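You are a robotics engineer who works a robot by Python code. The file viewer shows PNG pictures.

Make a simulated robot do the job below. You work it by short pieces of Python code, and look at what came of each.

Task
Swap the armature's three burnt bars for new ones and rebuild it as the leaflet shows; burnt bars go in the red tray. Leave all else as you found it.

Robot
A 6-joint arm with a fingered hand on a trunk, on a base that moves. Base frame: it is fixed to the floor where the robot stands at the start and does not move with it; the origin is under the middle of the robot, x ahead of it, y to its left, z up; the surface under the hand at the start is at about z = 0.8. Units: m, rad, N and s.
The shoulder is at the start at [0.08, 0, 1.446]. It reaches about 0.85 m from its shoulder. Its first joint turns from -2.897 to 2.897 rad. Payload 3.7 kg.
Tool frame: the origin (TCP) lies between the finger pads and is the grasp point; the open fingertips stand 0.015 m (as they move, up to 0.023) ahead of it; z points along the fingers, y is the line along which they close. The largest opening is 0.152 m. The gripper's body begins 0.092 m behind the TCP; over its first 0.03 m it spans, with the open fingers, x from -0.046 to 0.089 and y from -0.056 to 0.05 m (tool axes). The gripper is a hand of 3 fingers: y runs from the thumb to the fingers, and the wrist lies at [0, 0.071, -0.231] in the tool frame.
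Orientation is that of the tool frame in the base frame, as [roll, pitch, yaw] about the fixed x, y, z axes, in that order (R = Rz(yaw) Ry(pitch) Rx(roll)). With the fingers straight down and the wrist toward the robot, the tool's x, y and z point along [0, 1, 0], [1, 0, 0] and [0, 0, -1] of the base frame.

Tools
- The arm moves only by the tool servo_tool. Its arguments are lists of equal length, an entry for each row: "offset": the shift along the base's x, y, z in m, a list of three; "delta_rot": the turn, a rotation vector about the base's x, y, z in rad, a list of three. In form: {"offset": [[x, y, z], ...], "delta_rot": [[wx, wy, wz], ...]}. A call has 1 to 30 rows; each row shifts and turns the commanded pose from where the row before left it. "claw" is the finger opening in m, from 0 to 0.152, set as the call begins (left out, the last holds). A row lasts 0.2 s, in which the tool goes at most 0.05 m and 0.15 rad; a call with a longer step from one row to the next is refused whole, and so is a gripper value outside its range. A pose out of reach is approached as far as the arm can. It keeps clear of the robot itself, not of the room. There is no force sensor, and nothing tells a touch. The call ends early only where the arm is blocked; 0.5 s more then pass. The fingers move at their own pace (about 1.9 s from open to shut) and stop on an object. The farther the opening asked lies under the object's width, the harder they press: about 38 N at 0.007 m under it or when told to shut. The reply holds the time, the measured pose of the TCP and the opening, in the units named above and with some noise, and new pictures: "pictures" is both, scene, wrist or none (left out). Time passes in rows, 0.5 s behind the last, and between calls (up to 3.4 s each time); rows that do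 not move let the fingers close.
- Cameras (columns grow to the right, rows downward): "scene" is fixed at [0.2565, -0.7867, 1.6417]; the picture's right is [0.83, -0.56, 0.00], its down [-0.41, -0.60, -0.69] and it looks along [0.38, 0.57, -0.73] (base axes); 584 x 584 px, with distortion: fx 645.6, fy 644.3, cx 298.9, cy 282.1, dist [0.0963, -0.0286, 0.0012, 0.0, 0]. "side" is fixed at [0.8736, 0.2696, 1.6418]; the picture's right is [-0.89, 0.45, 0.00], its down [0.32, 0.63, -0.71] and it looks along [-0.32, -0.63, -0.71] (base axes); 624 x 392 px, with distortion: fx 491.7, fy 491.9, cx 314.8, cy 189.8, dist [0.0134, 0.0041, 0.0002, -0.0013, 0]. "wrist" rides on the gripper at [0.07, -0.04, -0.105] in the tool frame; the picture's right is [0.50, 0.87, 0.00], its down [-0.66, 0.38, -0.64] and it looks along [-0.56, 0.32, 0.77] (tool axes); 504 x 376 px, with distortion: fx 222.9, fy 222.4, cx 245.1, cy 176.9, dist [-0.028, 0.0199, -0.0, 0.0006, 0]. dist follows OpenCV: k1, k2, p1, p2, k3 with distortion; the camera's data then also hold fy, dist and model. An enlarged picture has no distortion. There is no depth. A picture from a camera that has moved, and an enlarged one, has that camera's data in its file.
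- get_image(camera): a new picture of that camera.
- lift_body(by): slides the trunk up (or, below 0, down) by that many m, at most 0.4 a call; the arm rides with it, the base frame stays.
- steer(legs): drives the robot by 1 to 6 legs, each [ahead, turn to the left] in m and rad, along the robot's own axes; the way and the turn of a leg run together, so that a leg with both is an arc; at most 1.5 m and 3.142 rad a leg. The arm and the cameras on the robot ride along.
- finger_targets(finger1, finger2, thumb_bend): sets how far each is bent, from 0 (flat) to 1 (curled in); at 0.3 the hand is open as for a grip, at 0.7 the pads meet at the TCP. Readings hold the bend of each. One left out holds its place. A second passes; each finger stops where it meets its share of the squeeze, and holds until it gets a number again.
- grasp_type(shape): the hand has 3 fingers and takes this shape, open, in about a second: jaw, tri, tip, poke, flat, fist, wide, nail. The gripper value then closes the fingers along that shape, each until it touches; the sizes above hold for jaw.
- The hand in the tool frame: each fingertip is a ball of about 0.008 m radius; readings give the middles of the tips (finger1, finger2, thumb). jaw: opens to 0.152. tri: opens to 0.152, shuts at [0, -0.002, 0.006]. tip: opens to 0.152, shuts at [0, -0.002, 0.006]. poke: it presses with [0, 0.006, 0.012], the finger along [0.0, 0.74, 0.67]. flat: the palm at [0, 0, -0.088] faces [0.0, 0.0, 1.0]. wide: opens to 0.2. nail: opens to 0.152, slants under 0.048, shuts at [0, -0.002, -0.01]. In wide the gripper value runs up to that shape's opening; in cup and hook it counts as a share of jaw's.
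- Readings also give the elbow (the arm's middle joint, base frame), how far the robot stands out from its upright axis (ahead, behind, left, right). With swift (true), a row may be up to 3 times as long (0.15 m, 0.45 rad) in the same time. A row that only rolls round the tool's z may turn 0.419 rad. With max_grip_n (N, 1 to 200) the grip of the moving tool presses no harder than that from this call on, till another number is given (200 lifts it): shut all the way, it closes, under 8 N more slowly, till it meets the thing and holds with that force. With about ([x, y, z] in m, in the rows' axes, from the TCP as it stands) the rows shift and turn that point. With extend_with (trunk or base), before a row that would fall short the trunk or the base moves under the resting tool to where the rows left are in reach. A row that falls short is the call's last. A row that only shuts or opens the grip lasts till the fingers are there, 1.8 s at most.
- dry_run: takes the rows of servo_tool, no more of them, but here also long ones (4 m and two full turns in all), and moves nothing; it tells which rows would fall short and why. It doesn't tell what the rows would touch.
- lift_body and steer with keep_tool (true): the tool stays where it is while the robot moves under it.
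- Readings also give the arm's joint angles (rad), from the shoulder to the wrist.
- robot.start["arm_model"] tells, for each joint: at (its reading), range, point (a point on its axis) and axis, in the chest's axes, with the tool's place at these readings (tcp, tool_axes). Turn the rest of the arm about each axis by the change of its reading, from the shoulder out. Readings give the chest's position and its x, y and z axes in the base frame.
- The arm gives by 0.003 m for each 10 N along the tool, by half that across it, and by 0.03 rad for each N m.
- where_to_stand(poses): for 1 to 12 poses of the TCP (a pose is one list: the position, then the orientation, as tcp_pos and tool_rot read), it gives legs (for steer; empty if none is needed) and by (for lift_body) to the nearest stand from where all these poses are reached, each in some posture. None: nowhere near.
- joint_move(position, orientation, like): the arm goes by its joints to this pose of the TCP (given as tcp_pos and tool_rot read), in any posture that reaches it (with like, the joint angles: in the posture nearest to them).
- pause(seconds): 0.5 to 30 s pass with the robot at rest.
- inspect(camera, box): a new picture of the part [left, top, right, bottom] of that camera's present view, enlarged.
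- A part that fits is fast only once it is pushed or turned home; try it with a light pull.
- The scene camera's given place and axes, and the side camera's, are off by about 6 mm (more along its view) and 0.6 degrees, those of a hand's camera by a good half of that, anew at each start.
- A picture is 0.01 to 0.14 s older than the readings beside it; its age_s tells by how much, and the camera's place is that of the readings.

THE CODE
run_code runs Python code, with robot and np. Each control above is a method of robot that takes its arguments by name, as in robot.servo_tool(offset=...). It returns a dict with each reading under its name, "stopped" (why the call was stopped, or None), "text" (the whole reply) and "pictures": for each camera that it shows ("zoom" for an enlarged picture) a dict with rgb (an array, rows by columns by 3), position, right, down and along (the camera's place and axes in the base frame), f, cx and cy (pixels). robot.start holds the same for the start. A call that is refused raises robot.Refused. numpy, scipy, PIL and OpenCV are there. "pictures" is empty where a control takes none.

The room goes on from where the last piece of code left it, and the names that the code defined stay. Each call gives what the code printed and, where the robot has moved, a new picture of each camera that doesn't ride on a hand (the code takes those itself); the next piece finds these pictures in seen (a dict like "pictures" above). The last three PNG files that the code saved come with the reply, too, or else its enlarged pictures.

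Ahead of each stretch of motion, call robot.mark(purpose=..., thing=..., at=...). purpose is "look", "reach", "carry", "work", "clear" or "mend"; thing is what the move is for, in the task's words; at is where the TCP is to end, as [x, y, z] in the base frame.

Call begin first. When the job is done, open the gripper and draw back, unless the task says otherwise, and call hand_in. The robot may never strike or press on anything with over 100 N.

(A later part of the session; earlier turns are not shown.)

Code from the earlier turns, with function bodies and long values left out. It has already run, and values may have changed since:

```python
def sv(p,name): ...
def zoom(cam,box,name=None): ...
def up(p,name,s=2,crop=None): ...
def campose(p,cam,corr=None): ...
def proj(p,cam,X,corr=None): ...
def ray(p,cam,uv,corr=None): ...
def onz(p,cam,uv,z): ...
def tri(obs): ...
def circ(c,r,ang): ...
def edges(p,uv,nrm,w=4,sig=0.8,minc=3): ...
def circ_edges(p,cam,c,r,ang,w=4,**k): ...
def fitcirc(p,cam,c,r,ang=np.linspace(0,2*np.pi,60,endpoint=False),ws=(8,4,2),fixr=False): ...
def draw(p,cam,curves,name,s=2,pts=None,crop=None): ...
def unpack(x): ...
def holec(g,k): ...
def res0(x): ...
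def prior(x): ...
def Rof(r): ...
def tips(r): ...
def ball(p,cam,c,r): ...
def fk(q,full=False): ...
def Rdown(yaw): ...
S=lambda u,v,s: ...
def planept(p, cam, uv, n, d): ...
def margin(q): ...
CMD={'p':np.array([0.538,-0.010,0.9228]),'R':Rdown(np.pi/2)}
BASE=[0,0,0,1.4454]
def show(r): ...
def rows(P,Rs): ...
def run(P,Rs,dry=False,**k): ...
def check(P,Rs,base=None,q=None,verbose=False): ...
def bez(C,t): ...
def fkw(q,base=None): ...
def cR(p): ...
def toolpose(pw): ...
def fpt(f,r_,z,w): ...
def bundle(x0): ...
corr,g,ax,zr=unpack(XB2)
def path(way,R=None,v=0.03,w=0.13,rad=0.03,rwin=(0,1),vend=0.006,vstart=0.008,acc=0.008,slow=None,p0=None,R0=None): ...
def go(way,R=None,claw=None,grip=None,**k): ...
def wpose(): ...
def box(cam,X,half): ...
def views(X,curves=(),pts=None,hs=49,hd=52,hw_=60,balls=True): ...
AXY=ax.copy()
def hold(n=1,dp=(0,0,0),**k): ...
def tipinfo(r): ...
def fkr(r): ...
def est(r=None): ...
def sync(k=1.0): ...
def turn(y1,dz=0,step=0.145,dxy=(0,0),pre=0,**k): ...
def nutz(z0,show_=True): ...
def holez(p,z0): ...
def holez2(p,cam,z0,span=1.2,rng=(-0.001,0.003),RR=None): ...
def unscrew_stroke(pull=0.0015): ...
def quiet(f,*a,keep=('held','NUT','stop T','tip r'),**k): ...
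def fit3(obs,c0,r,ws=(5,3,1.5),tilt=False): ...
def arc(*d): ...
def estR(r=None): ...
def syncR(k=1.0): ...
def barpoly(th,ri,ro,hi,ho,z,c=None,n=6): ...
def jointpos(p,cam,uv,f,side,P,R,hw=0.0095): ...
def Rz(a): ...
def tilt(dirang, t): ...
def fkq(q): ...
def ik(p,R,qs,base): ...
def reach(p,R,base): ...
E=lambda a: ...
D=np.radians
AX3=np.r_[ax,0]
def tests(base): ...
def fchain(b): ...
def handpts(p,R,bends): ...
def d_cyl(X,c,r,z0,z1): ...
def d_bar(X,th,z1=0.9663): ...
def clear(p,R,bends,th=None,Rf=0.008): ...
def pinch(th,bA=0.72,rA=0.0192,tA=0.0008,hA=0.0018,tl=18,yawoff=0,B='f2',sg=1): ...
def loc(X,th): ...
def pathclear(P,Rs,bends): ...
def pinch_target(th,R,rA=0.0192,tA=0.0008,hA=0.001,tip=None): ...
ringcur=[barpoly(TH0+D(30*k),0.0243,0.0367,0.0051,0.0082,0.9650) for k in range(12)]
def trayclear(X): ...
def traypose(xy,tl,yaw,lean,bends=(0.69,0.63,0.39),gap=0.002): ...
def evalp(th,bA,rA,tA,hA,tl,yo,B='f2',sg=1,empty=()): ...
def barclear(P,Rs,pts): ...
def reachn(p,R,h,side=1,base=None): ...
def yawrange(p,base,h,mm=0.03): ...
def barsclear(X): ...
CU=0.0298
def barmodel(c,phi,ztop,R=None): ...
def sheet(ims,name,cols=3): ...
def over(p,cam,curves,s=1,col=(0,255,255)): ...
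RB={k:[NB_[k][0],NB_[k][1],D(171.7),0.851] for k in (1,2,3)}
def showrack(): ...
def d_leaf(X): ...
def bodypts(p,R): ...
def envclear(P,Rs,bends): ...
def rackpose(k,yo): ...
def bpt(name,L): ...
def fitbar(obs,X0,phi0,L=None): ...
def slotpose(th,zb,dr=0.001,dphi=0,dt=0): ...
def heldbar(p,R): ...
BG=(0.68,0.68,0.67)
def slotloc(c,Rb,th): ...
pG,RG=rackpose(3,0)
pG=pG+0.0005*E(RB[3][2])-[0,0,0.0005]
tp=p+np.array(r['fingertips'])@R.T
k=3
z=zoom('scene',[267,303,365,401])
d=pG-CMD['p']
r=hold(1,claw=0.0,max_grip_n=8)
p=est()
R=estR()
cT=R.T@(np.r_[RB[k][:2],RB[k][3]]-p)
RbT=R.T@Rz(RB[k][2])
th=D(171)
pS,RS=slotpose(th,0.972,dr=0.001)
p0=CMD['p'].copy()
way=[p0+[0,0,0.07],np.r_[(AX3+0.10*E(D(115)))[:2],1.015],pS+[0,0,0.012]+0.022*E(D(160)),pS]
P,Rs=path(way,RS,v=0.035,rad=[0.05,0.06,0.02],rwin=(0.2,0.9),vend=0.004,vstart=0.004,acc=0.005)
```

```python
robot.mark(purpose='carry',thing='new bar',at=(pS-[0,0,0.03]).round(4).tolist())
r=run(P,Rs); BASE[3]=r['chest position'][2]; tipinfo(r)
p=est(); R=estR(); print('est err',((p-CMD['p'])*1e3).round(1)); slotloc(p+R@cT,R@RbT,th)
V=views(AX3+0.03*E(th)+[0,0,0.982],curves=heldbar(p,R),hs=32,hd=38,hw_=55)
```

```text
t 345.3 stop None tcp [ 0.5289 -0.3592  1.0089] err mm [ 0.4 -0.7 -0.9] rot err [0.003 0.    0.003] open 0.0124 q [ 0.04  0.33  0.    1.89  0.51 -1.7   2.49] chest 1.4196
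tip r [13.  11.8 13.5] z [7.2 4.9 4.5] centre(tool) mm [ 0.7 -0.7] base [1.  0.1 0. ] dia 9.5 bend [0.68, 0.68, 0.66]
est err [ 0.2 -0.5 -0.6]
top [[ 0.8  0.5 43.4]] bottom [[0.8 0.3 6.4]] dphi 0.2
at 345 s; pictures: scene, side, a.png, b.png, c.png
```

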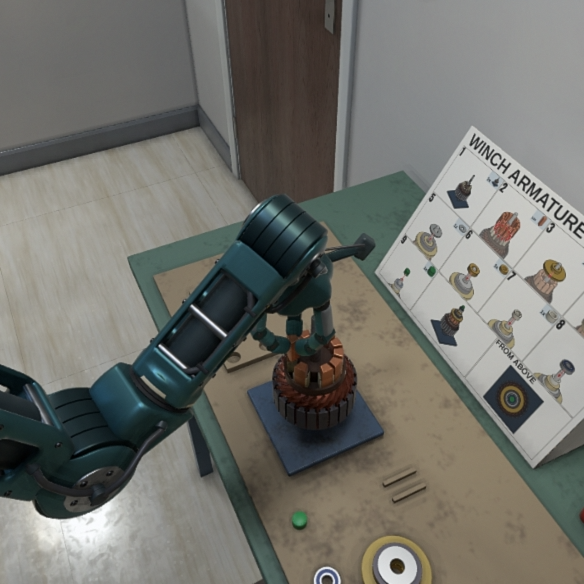

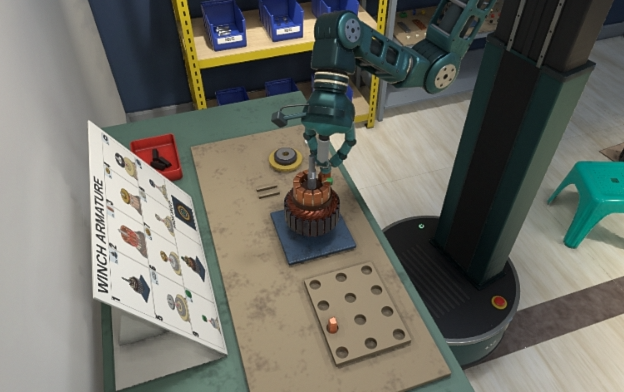

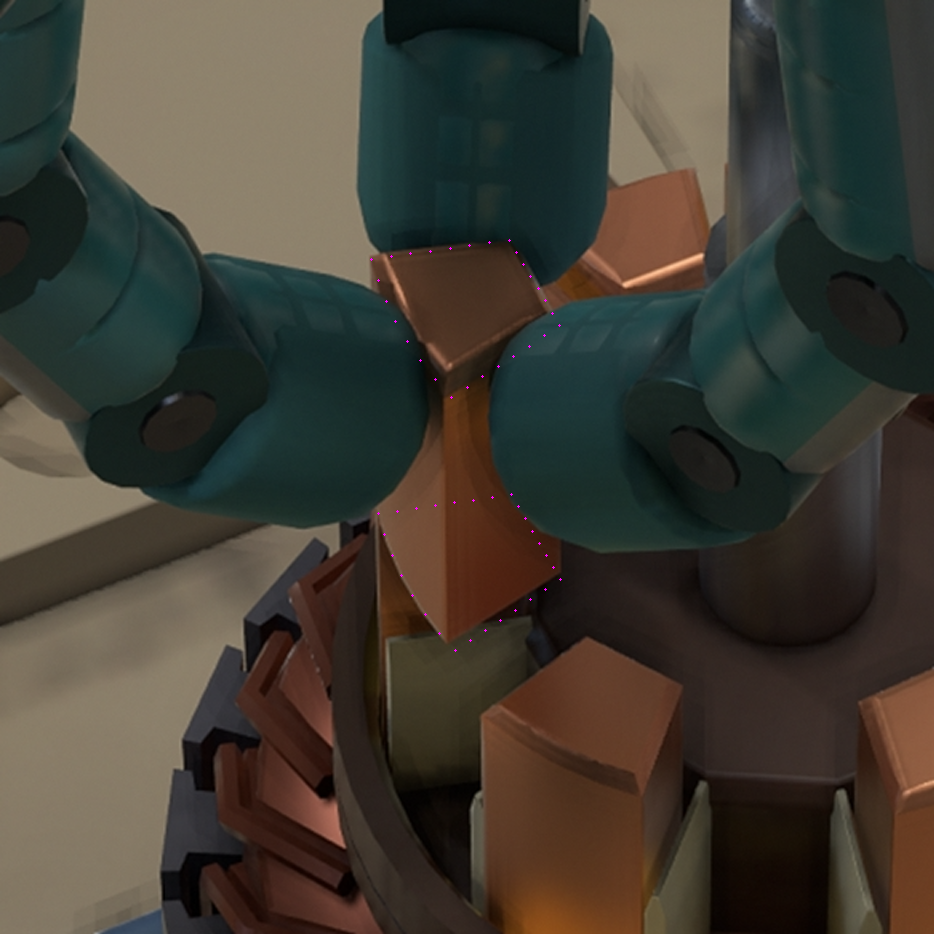

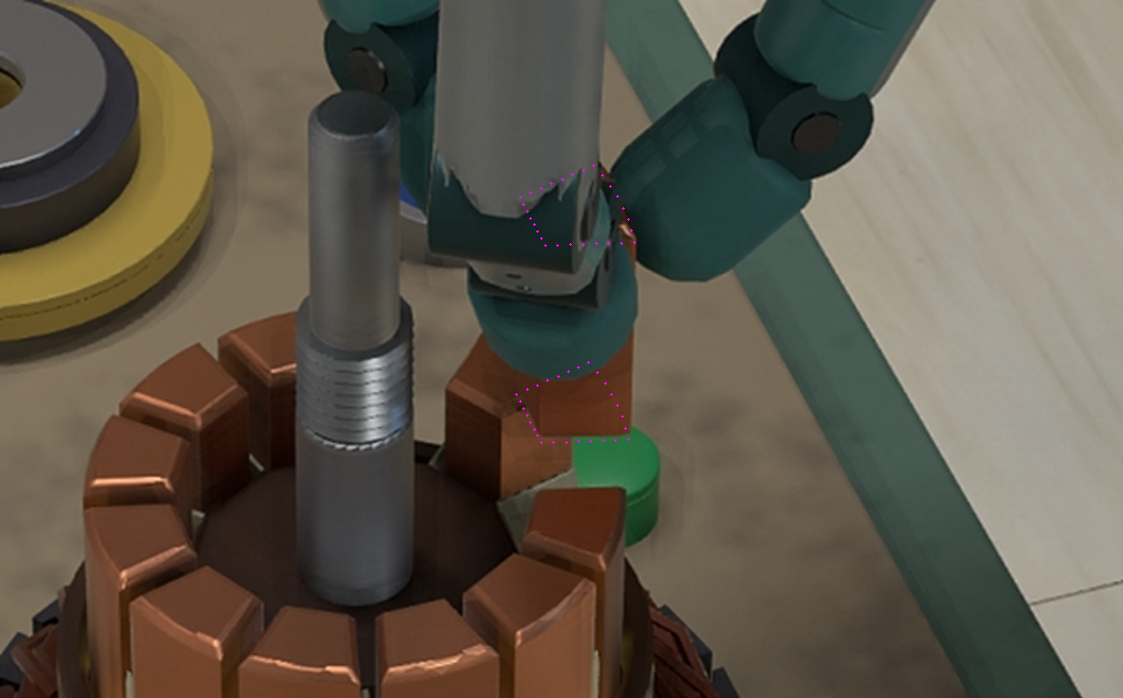

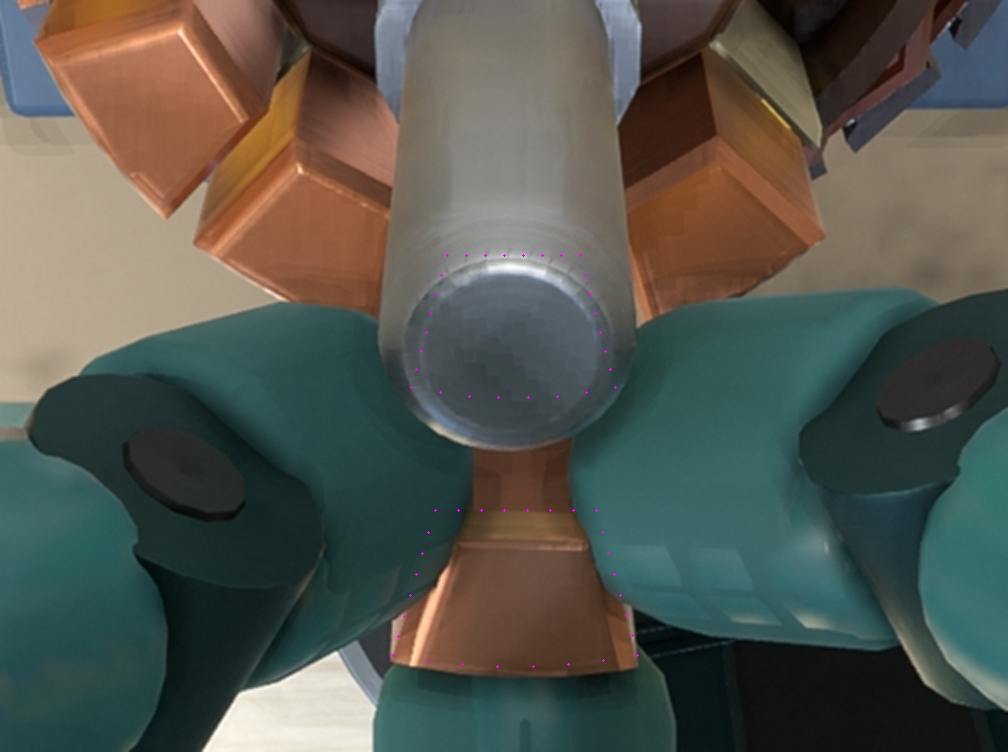

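```python
obs=[(V['scene'],'scene',n,S(u,v,1.6)) for n,u,v in (('bo+',447,640),('bi+',561,573),('bo-',376,510),('to+',446,392),('to-',371,262))]+[(V['side'],'side',n,S(u,v,1.8)) for n,u,v in (('bo-',631,436),('bi-',540,434),('to-',635,242))]
c,Rb,L_=fitbar(obs,p+R@cT,th); LB=0.0365
c,Rb,_=fitbar(obs,p+R@cT,th,L=LB); slotloc(c,Rb,th)
```

```text
top centre [ 0.5301 -0.3582  1.0085] phi 170.2 axis [0.002 0.002 1.   ] L 36.0 res [0.48 0.33 0.32 0.3  0.46 0.44 0.27 0.12]
top centre [ 0.53   -0.3583  1.0088] phi 170.1 axis [-0.001 -0.     1.   ] L 36.5 res [0.57 0.36 0.24 0.19 0.61 0.36 0.39 0.19]
top [[ 1.   0.4 43.8]] bottom [[1.  0.4 7.3]] dphi -0.9
at 345 s; pictures: none, as the robot has not moved
```

```python
cT=R.T@(c-p); RbT=R.T@Rb
CMD['p']=CMD['p']+0.5*(p-CMD['p'])
pS,RS=slotpose(th,0.944,dr=0.0008); pS[2]=0.9808; print(pS-CMD['p'])
d=pS-CMD['p']; fs=(0.12,0.28,0.46,0.62,0.76,0.88,0.96,1.0)
r=run([CMD['p']+d*np.array([min(1,5*f),min(1,5*f),f]) for f in fs],[RS]*len(fs)); tipinfo(r)
p=est(); R=estR(); print('est err',((p-CMD['p'])*1e3).round(1)); slotloc(p+R@cT,R@RbT,th)
V=views(AX3+0.03*E(th)+[0,0,0.958],curves=heldbar(p,R),hs=30,hd=35,hw_=55)
```

```text
[ 0.0004  0.0001 -0.0288]
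t 347.4 stop None tcp [ 0.5307 -0.359   0.9807] err mm [ 1.7 -0.4 -0.1] rot err [-0.001 -0.003  0.002] open 0.013 q [ 0.04  0.3   0.    1.82  0.52 -1.62  2.43] chest 1.4196
tip r [12.1 11.8 13.5] z [5.2 4.9 4.5] centre(tool) mm [ 0.2 -1. ] base [0.8 0.7 0. ] dia 9.0 bend [0.68, 0.68, 0.66]
est err [ 0.8 -0.2  0. ]
top [[ 0.   0.1 15.4]] bottom [[ -0.1   0.1 -21.1]] dphi 0.1
at 347 s; pictures: scene, side, a.png, b.png, c.png
```

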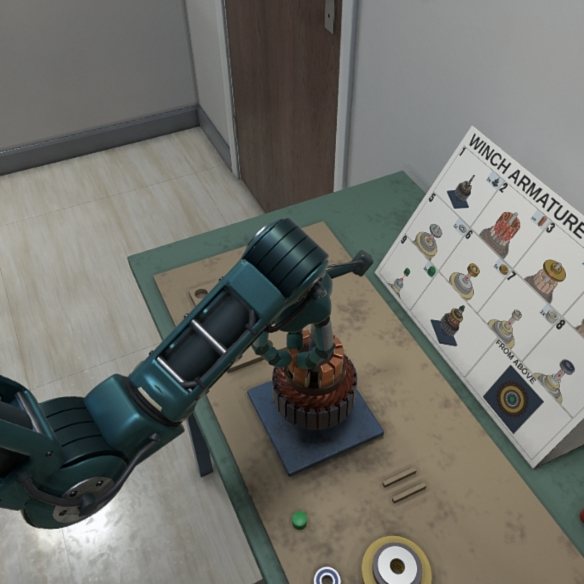

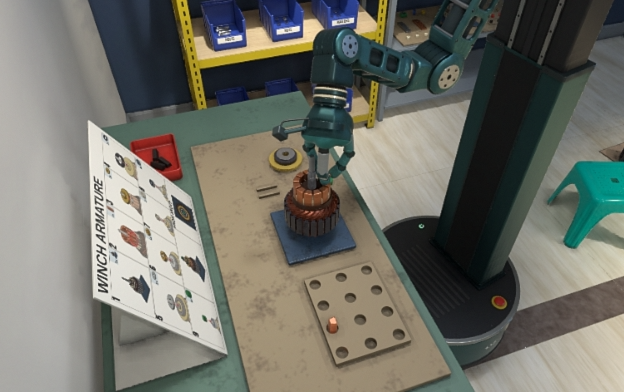

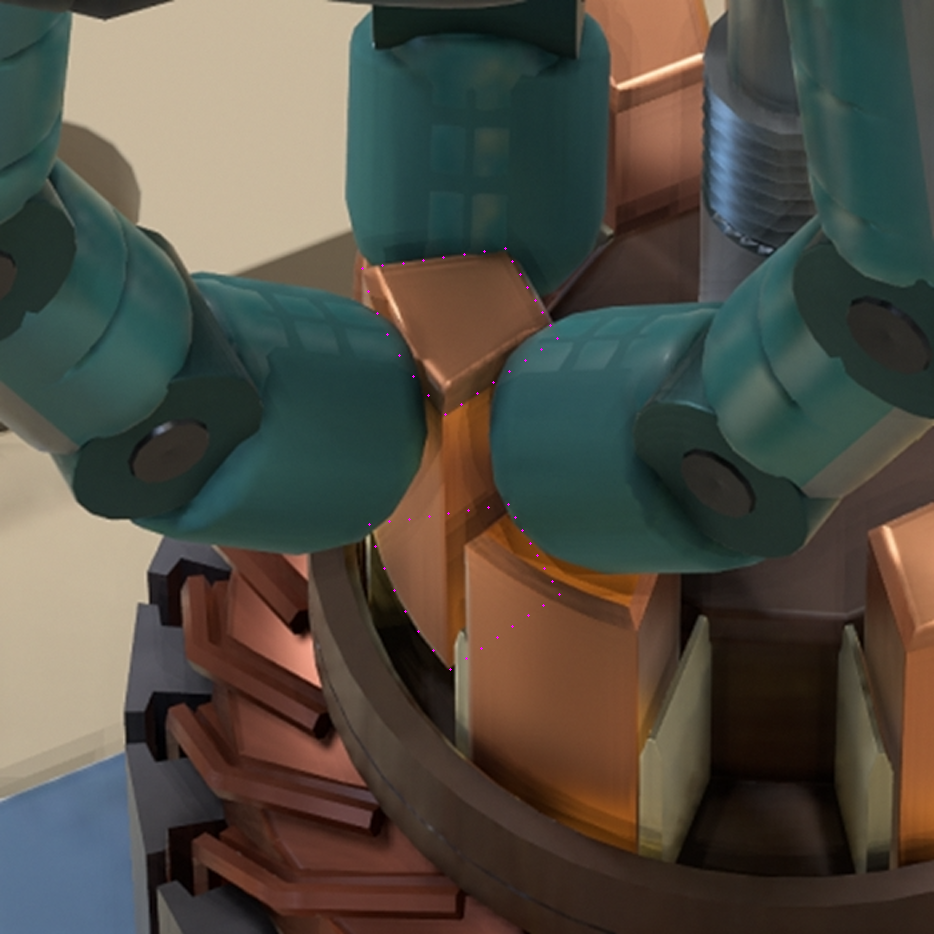

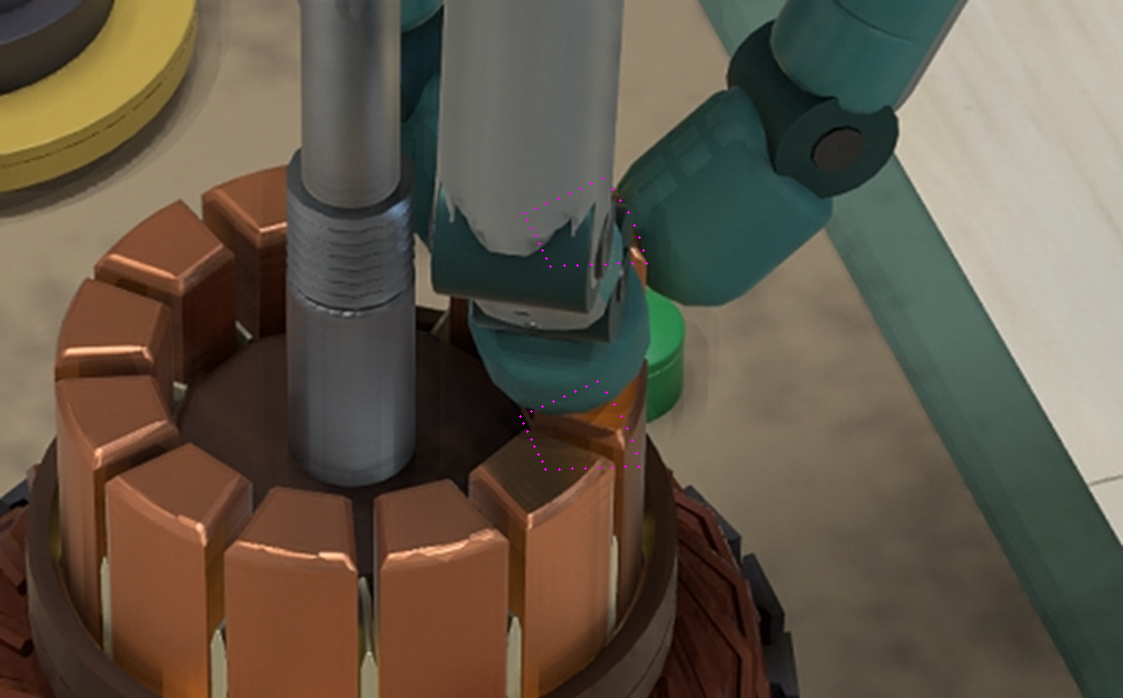

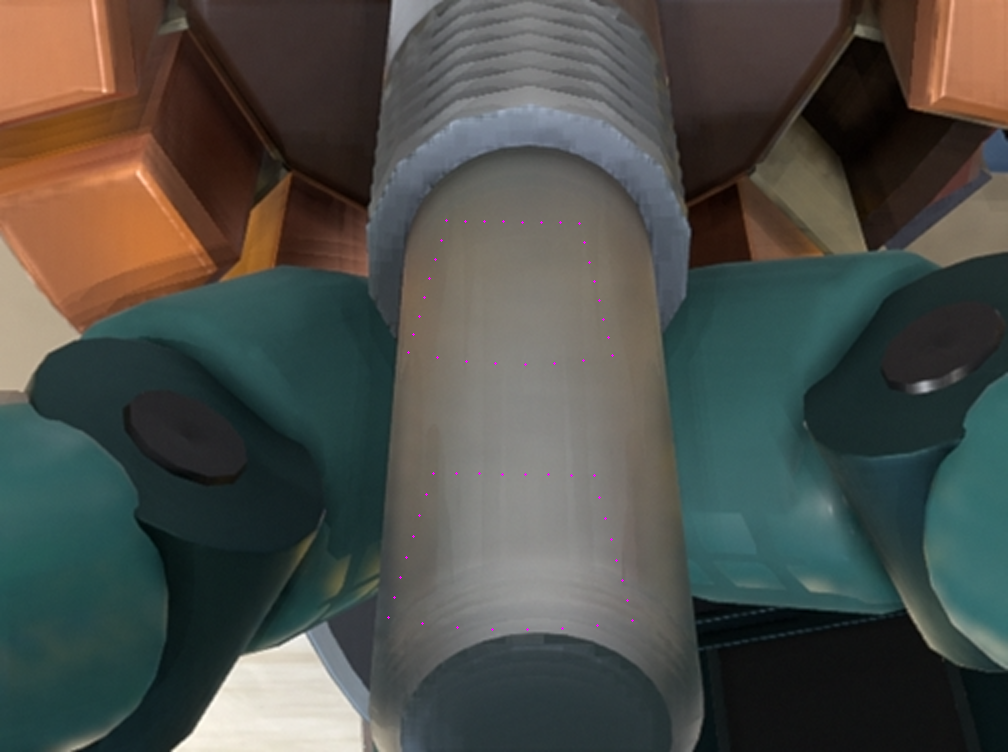

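```python
robot.mark(purpose='clear',thing='new bar',at=CMD['p'].round(4).tolist())
r=hold(2,max_grip_n=2); tipinfo(r)
r=hold(1,claw=0.021); tipinfo(r)
V=views(AX3+0.03*E(th)+[0,0,0.955],curves=ringcur,hs=30,hd=35,hw_=55)
```

```text
t 348.3 stop None tcp [ 0.53   -0.3585  0.9815] err mm [1.  0.1 0.7] rot err [-0.001 -0.003  0.002] open 0.012 q [ 0.04  0.3   0.    1.82  0.52 -1.62  2.43] chest 1.4205
tip r [13.5 12.3 13.5] z [5.9 5.6 5.5] centre(tool) mm [ 0.8 -0.4] base [ 0.9 -0.1  0. ] dia 10.3 bend [0.68, 0.68, 0.66]
t 349.5 stop None tcp [ 0.5297 -0.3584  0.9813] err mm [0.7 0.2 0.5] rot err [-0.001 -0.003  0.002] open 0.021 q [ 0.04  0.3   0.    1.82  0.52 -1.62  2.43] chest 1.4205
tip r [17.5 18.3 18.7] z [6.3 6.  6. ] centre(tool) mm [-0.5 -0.5] base [-0.1  0.7  0. ] dia 20.3 bend [0.65, 0.65, 0.64]
at 350 s; pictures: scene, side, a.png, b.png, c.png
```

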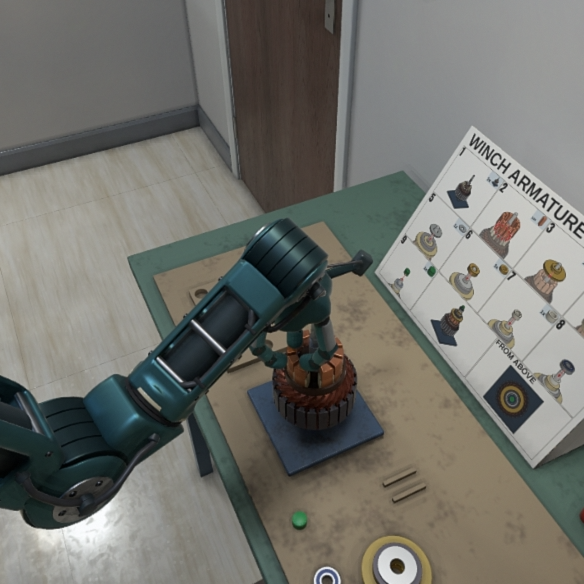

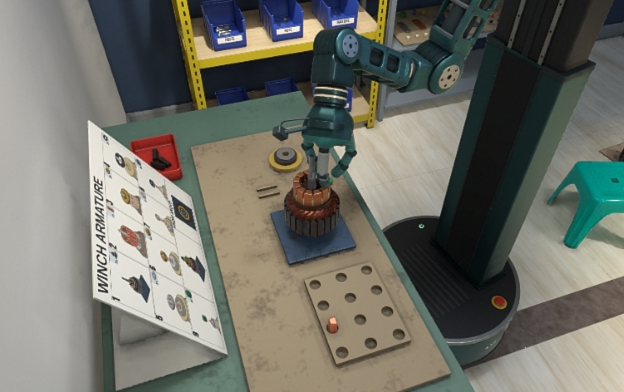

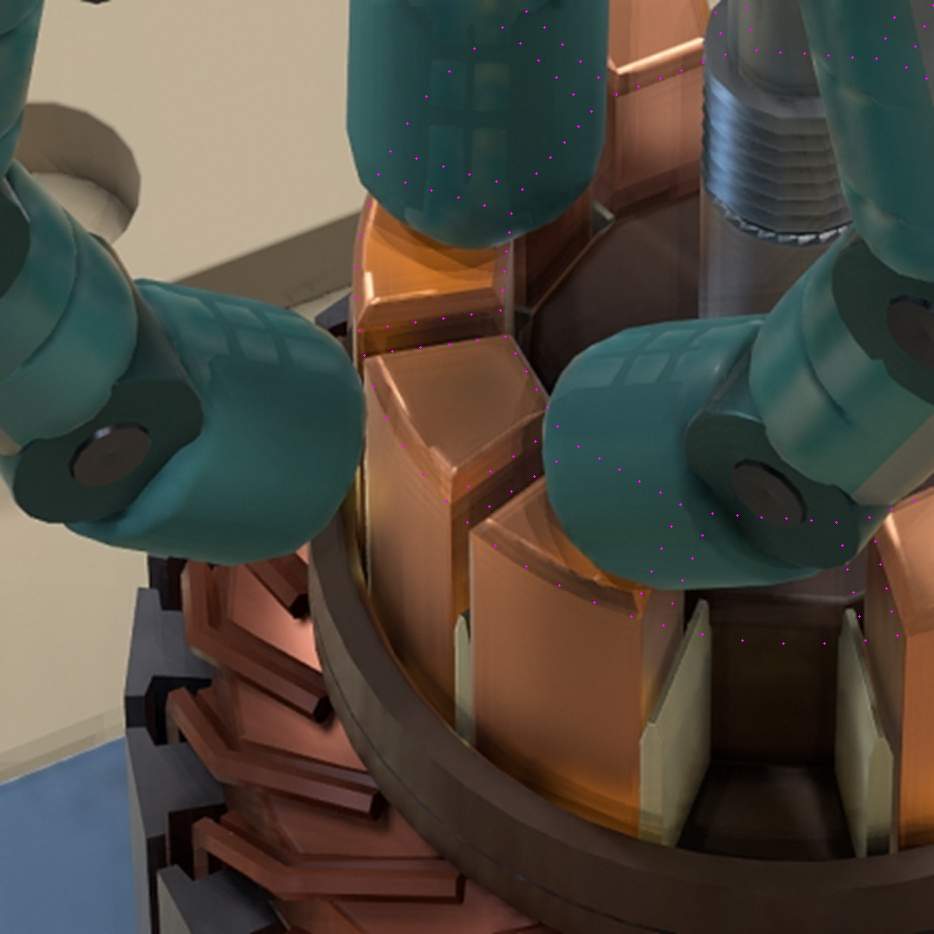

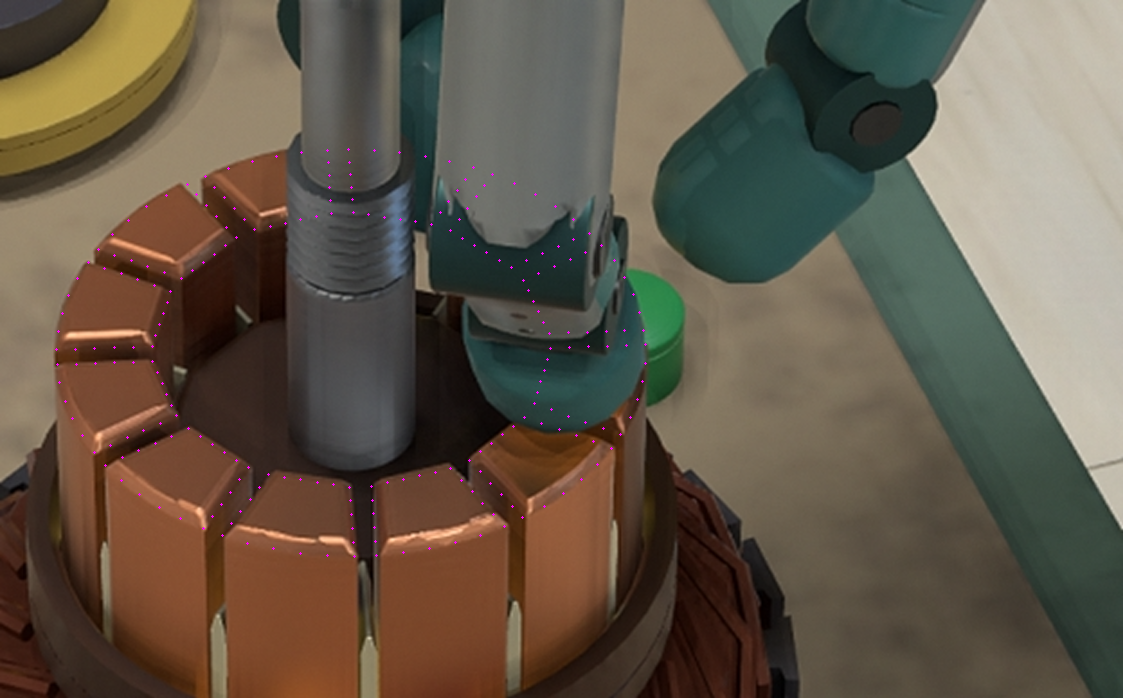

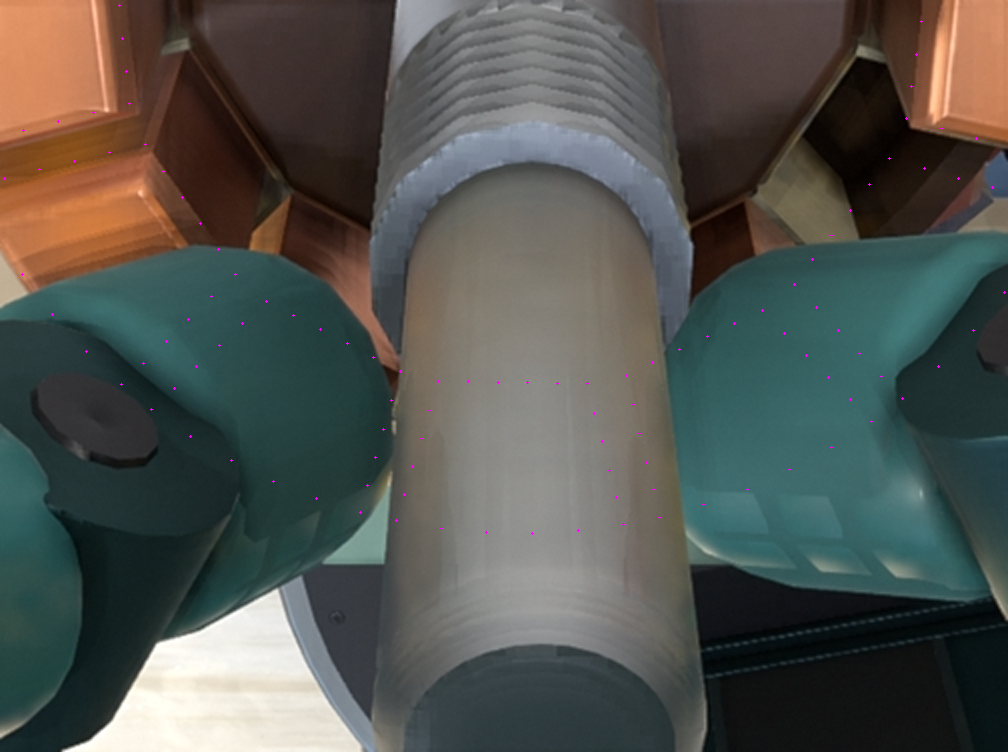

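```python
def backed(b): return [BASE[0]-b*np.cos(BASE[2]),BASE[1]-b*np.sin(BASE[2]),BASE[2]]
p_=AX3+0.0305*E(D(231))+[0,0,0.981]
for back in (0.035,0.045,0.05,0.055,0.06,0.065):
    b=backed(back)
    print(back,yawrange(np.r_[AXY[:2],0.997],b,1.478),yawrange(np.r_[AXY[:2],1.006],b,1.478),'ins231',[reachn(p_+[0,0,dz],Rdown(D(21)),1.478,base=b) for dz in (0,0.03,0.045)])
b=backed(0.05)
for nm,X,yw in (('stack',(0.5155,-0.5995,0.8275),-90),('cap',(0.455,-0.482,0.828),-70),('bearing',(0.443,-0.561,0.827),-80),('sleeve',(0.432,-0.637,0.828),-90)):
    print(nm,[reachn(np.array(X),Rdown(D(yw)),h,base=b) for h in (1.40,1.44,1.478)])
```

```text
0.035 [[-72, 40], [156, 196]] [[-72, 32], [164, 196]] ins231 [(0.1, 6, 1.31), (0.02, 6, 1.39), (-0.02, 6, 1.43)]
0.045 [[-72, 48], [148, 196]] [[-72, 52], [144, 196]] ins231 [(0.13, 6, 1.29), (0.04, 6, 1.37), (0.0, 6, 1.41)]
0.05 [[-72, 44], [152, 196]] [[-72, 48], [148, 196]] ins231 [(0.15, 6, 1.28), (0.06, 6, 1.36), (0.02, 6, 1.39)]
0.055 [[-72, 36], [160, 196]] [[-72, 40], [156, 196]] ins231 [(0.17, 6, 1.27), (0.07, 6, 1.34), (0.03, 6, 1.38)]
0.06 [[-72, 32], [164, 196]] [[-72, 36], [160, 196]] ins231 [(0.19, 6, 1.25), (0.09, 6, 1.33), (0.05, 6, 1.37)]
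0.065 [[-72, 28], [168, 196]] [[-72, 32], [164, 196]] ins231 [(0.21, 6, 1.24), (0.11, 6, 1.32), (0.06, 6, 1.36)]
stack [(0.38, 7, 2.62), (0.46, 7, 2.54), (0.27, 7, 2.39)]
cap [(0.5, 7, 2.5), (0.58, 7, 2.42), (0.67, 7, 2.33)]
bearing [(0.54, 7, 2.47), (0.61, 7, 2.39), (0.71, 7, 2.29)]
sleeve [(0.54, 7, 2.46), (0.62, 7, 2.38), (0.68, 7, 2.27)]
at 350 s; pictures: none, as the robot has not moved
```

```python
CMD['p']=CMD['p']+0.4*(est()-CMD['p'])
k=2; pG,RG=rackpose(k,-5); pG=pG+0.0005*E(RB[k][2])+[0,0,0.0003]; print(pG,reachn(pG,RG,1.33),reachn(pG+[0,0,0.1],RG,BASE[3]))
p0=CMD['p'].copy(); dzt=BASE[3]-1.33
way=[p0+[0,0,0.02]+0.012*E(th),np.r_[(AX3+0.085*E(D(135)))[:2],1.01],pG+[0,0,dzt+0.011]]
robot.mark(purpose='reach',thing='new bar',at=pG.round(4).tolist())
P,Rs=path(way,RG,v=0.04,rad=[0.015,0.05],rwin=(0.2,0.9),vend=0.006); check(P,Rs); envclear(P,Rs,(0.6,0.6,0.6)); pathclear(P,Rs,(0.6,0.6,0.6))
```

```text
[ 0.6351 -0.1311  0.8531] (0.3, 7, 2.7) (0.28, 7, 2.72)
rows 11 min margin 0.264 joint 7 row 8, max err 0.0000, min elbow 0.77 end q [-0.39  0.82  0.    0.77  0.27 -0.94  2.72]
{'leaf': 187, 'shaft body': 27, 'shaft fing': 18}
{'f1 shaft': 17.9, 'f1 ring': 10.7, 'f2 shaft': 49.8, 'f2 ring': 26.3, 'th shaft': 18.0, 'th ring': 10.8, 'palm': 10.7}
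at 350 s; pictures: none, as the robot has not moved
```

```python
r=run(P,Rs,claw=0.036,max_grip_n=8); BASE[3]=r['chest position'][2]
r=robot.lift_body(by=-dzt)
CMD['p']=CMD['p']+[0,0,r['chest position'][2]-BASE[3]]; BASE[3]=r['chest position'][2]; show(r)
p=est(); R=estR(); print('est err',((p-CMD['p'])*1e3).round(1)); tipinfo(r)
tp=p+np.array(r['fingertips'])@R.T
V=views(np.r_[RB[k][:2],0.85],curves=barmodel(RB[k][:2],RB[k][2],RB[k][3]),pts=tp,hs=40,hd=45,hw_=70)
z=zoom('scene',[267,303,365,401]); draw(z,'scene',ringcur,'b.png',1.6)
```

```text
t 352.8 stop None tcp [ 0.636  -0.1301  0.9543] err mm [0.9 1.  0.6] rot err [-0.002 -0.002  0.005] open 0.0357 q [-0.4   0.83  0.    0.76  0.27 -0.94  2.71] chest 1.4197
t 354.5 stop None tcp [ 0.6352 -0.1301  0.866 ] err mm [0.1 1.  0.1] rot err [ 0.001 -0.005  0.006] open 0.0357 q [-0.4   0.82  0.    0.77  0.27 -0.94  2.71] chest 1.3319
est err [-0.   1.2  0. ]
tip r [25.8 26.5 26.2] z [5.3 6.8 6.1] centre(tool) mm [-0.4 -0.1] base [-0.3  0.3 -0. ] dia 36.3 bend [0.61, 0.61, 0.61]
at 354 s; pictures: scene, side, a.png, c.png, b.png
```

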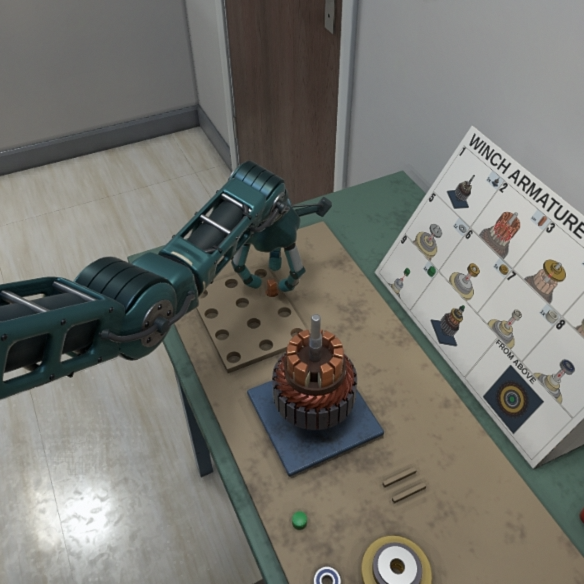

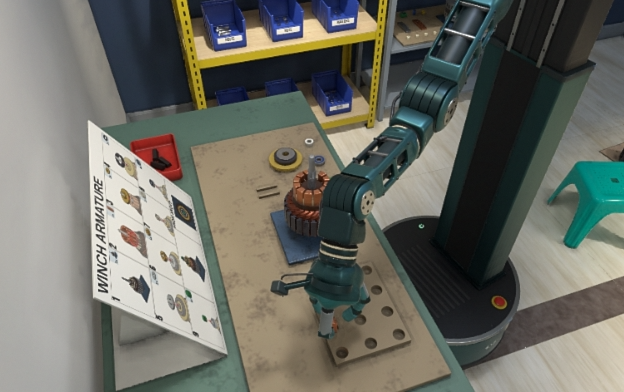

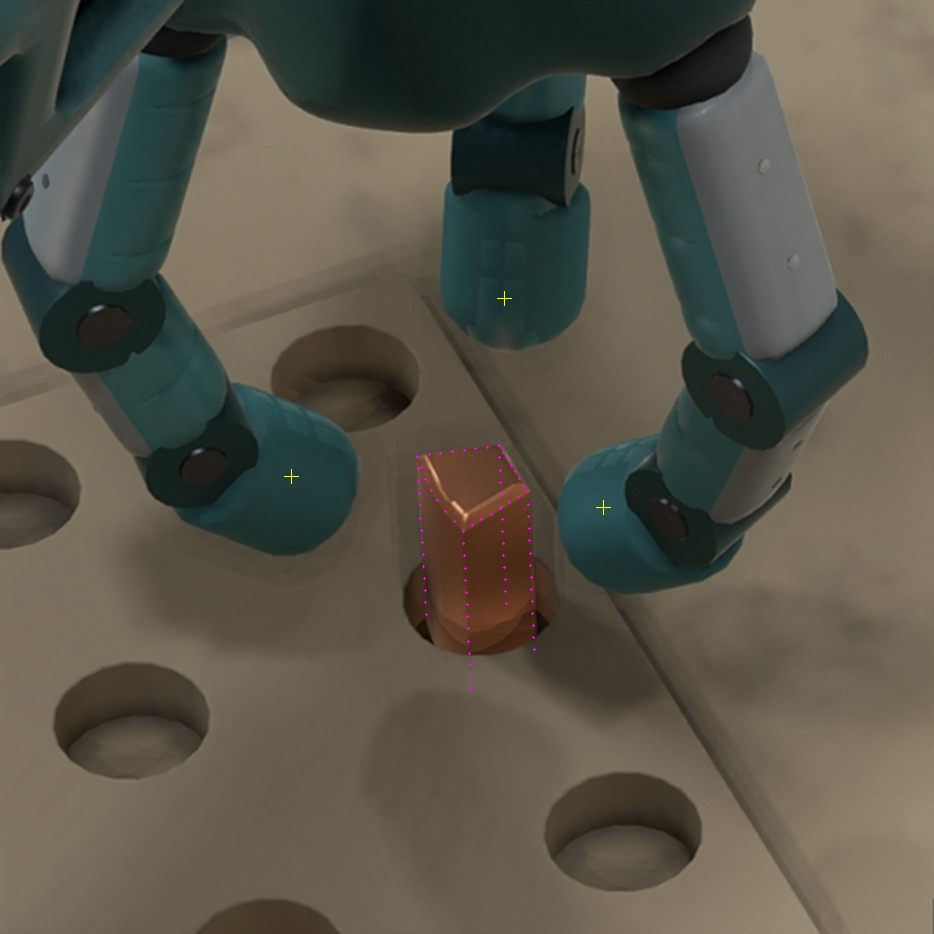

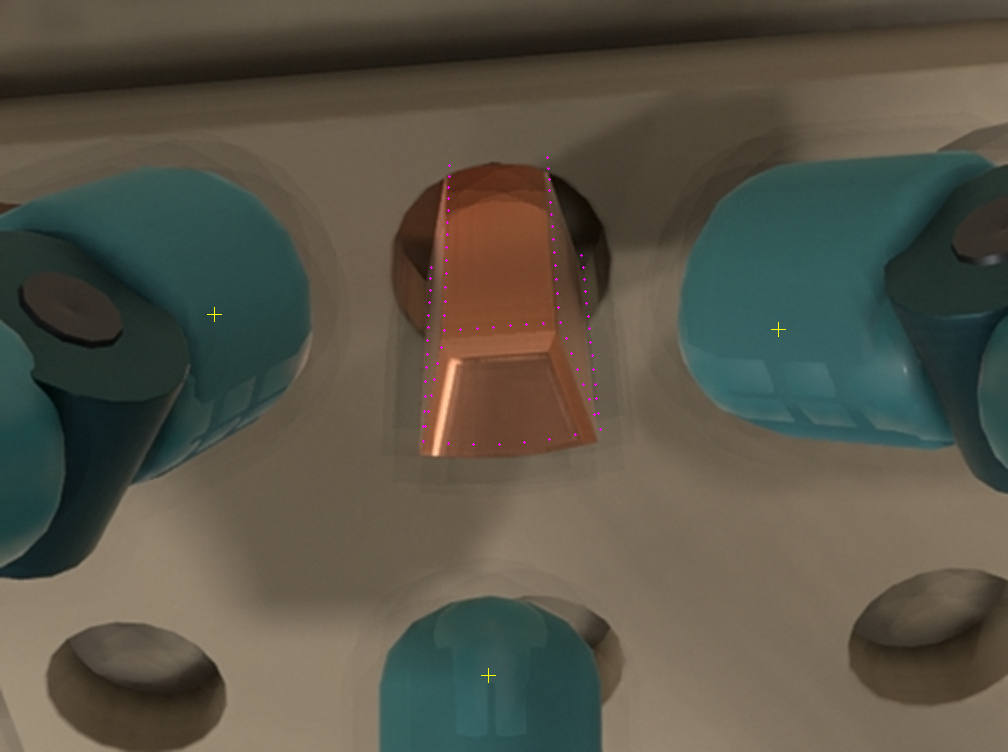

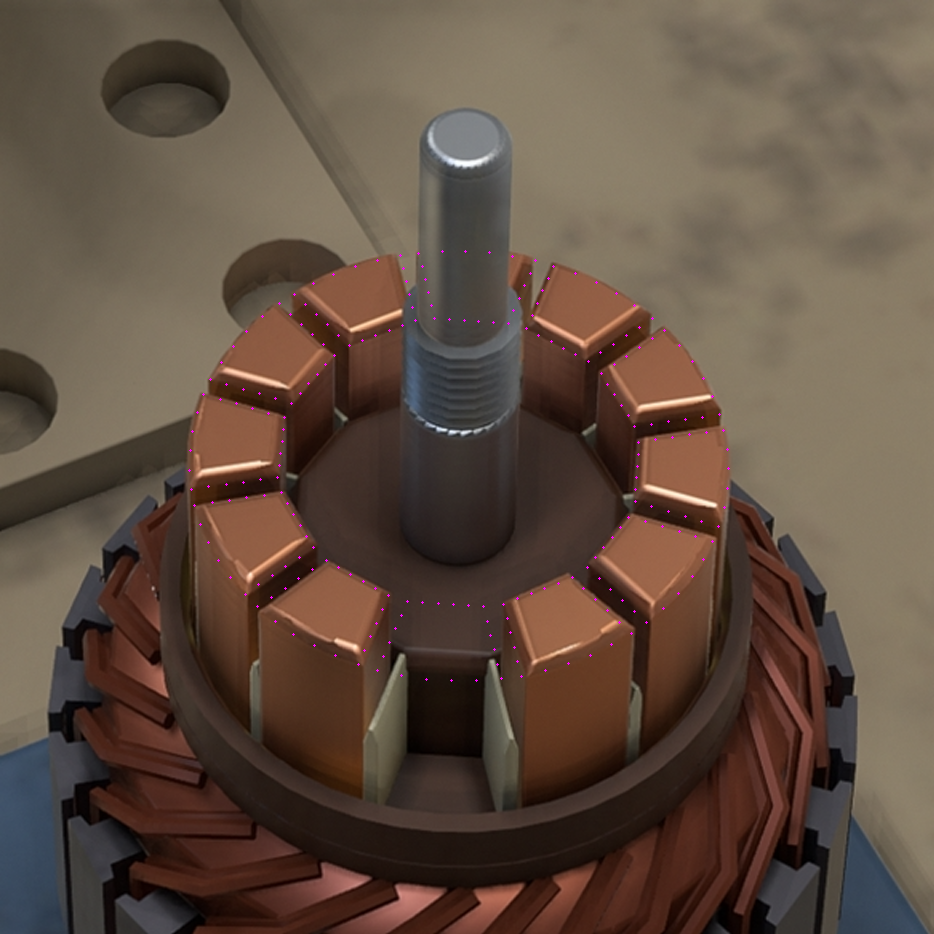

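```python
CMD['p']=CMD['p']+0.5*(p-CMD['p'])
d=pG-CMD['p']
r=run([CMD['p']+d*np.array([min(1,1.5*f),min(1,1.5*f),f]) for f in (0.35,0.7,0.92,1.0)],[RG]*4)
r=hold(1,claw=0.0,max_grip_n=8); tipinfo(r)
p=est(); R=estR(); print('est err',((p-CMD['p'])*1e3).round(1))
cT=R.T@(np.r_[RB[k][:2],RB[k][3]]-p); RbT=R.T@Rz(RB[k][2]); print(cT)
assert p[2]<0.8545
th=D(231)
robot.mark(purpose='carry',thing='new bar',at=(AX3+CU*E(th)+[0,0,0.981]).round(4).tolist())
r=robot.lift_body(by=1.478-BASE[3])
CMD['p']=CMD['p']+[0,0,r['chest position'][2]-BASE[3]]; BASE[3]=r['chest position'][2]; show(r); tipinfo(r)
p=est(); R=estR(); print('est err',((p-CMD['p'])*1e3).round(1))
V=views(p+[0,0,-0.015],curves=heldbar(p,R),hs=30,hd=45,hw_=55)
print(r['text'])
```

```text
t 355.6 stop None tcp [ 0.6358 -0.1325  0.8528] err mm [ 0.7 -1.4 -0.3] rot err [-0.    -0.004  0.006] open 0.0357 q [-0.39  0.83  0.    0.7   0.28 -0.88  2.69] chest 1.3319
t 357.2 stop None tcp [ 0.6361 -0.1323  0.8526] err mm [ 1.  -1.2 -0.5] rot err [-0.    -0.004  0.006] open 0.0089 q [-0.39  0.83  0.    0.7   0.28 -0.88  2.69] chest 1.3319
tip r [13.7 11.4 13.5] z [6.1 5.8 6.2] centre(tool) mm [ 1.4 -0.7] base [ 1.5 -0.5  0. ] dia 9.8 bend [0.67, 0.68, 0.67]
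est err [ 0.8 -0.7 -0.4]
[-0.0007 -0.0002  0.0019]
t 359.6 stop None tcp [ 0.6362 -0.1321  0.9985] err mm [ 1.1 -1.   0.2] rot err [-0.    -0.004  0.006] open 0.0089 q [-0.39  0.83  0.    0.71  0.28 -0.88  2.69] chest 1.4771
tip r [13.7 11.4 13.5] z [6.1 5.8 6.2] centre(tool) mm [ 1.4 -0.7] base [ 1.5 -0.5  0. ] dia 9.8 bend [0.67, 0.68, 0.67]
est err [ 0.7 -0.6  0.1]
clock: 359.6
tcp_pos: [0.6362, -0.1321, 0.9985]
tool_rot: [-3.139, -0.003, -0.75]
opening: 0.0089
shape: jaw
bend: [0.67, 0.68, 0.67]
fingertips: [[0.0118, 0.007, 0.0061], [-0.0097, 0.0059, 0.0058], [0.0001, -0.0135, 0.0062]]
joint angles: [-0.394, 0.829, 0.0, 0.707, 0.283, -0.885, 2.691]
elbow: [0.3547, -0.3027, 1.2769]
trunk travel left (down, up): [-0.838, 0.002]
robot x, y, heading: [0.0314, -0.4367, 0.08]
stands out: [0.734, 0.268, 0.307, 0.304]
chest position: [0.032, -0.4351, 1.4771]
chest axes: [[0.9966, 0.0826, -0.0003], [-0.0826, 0.9966, -0.0002], [0.0003, 0.0002, 1.0]]
at 360 s; pictures: scene, side, a.png, b.png, c.png
```

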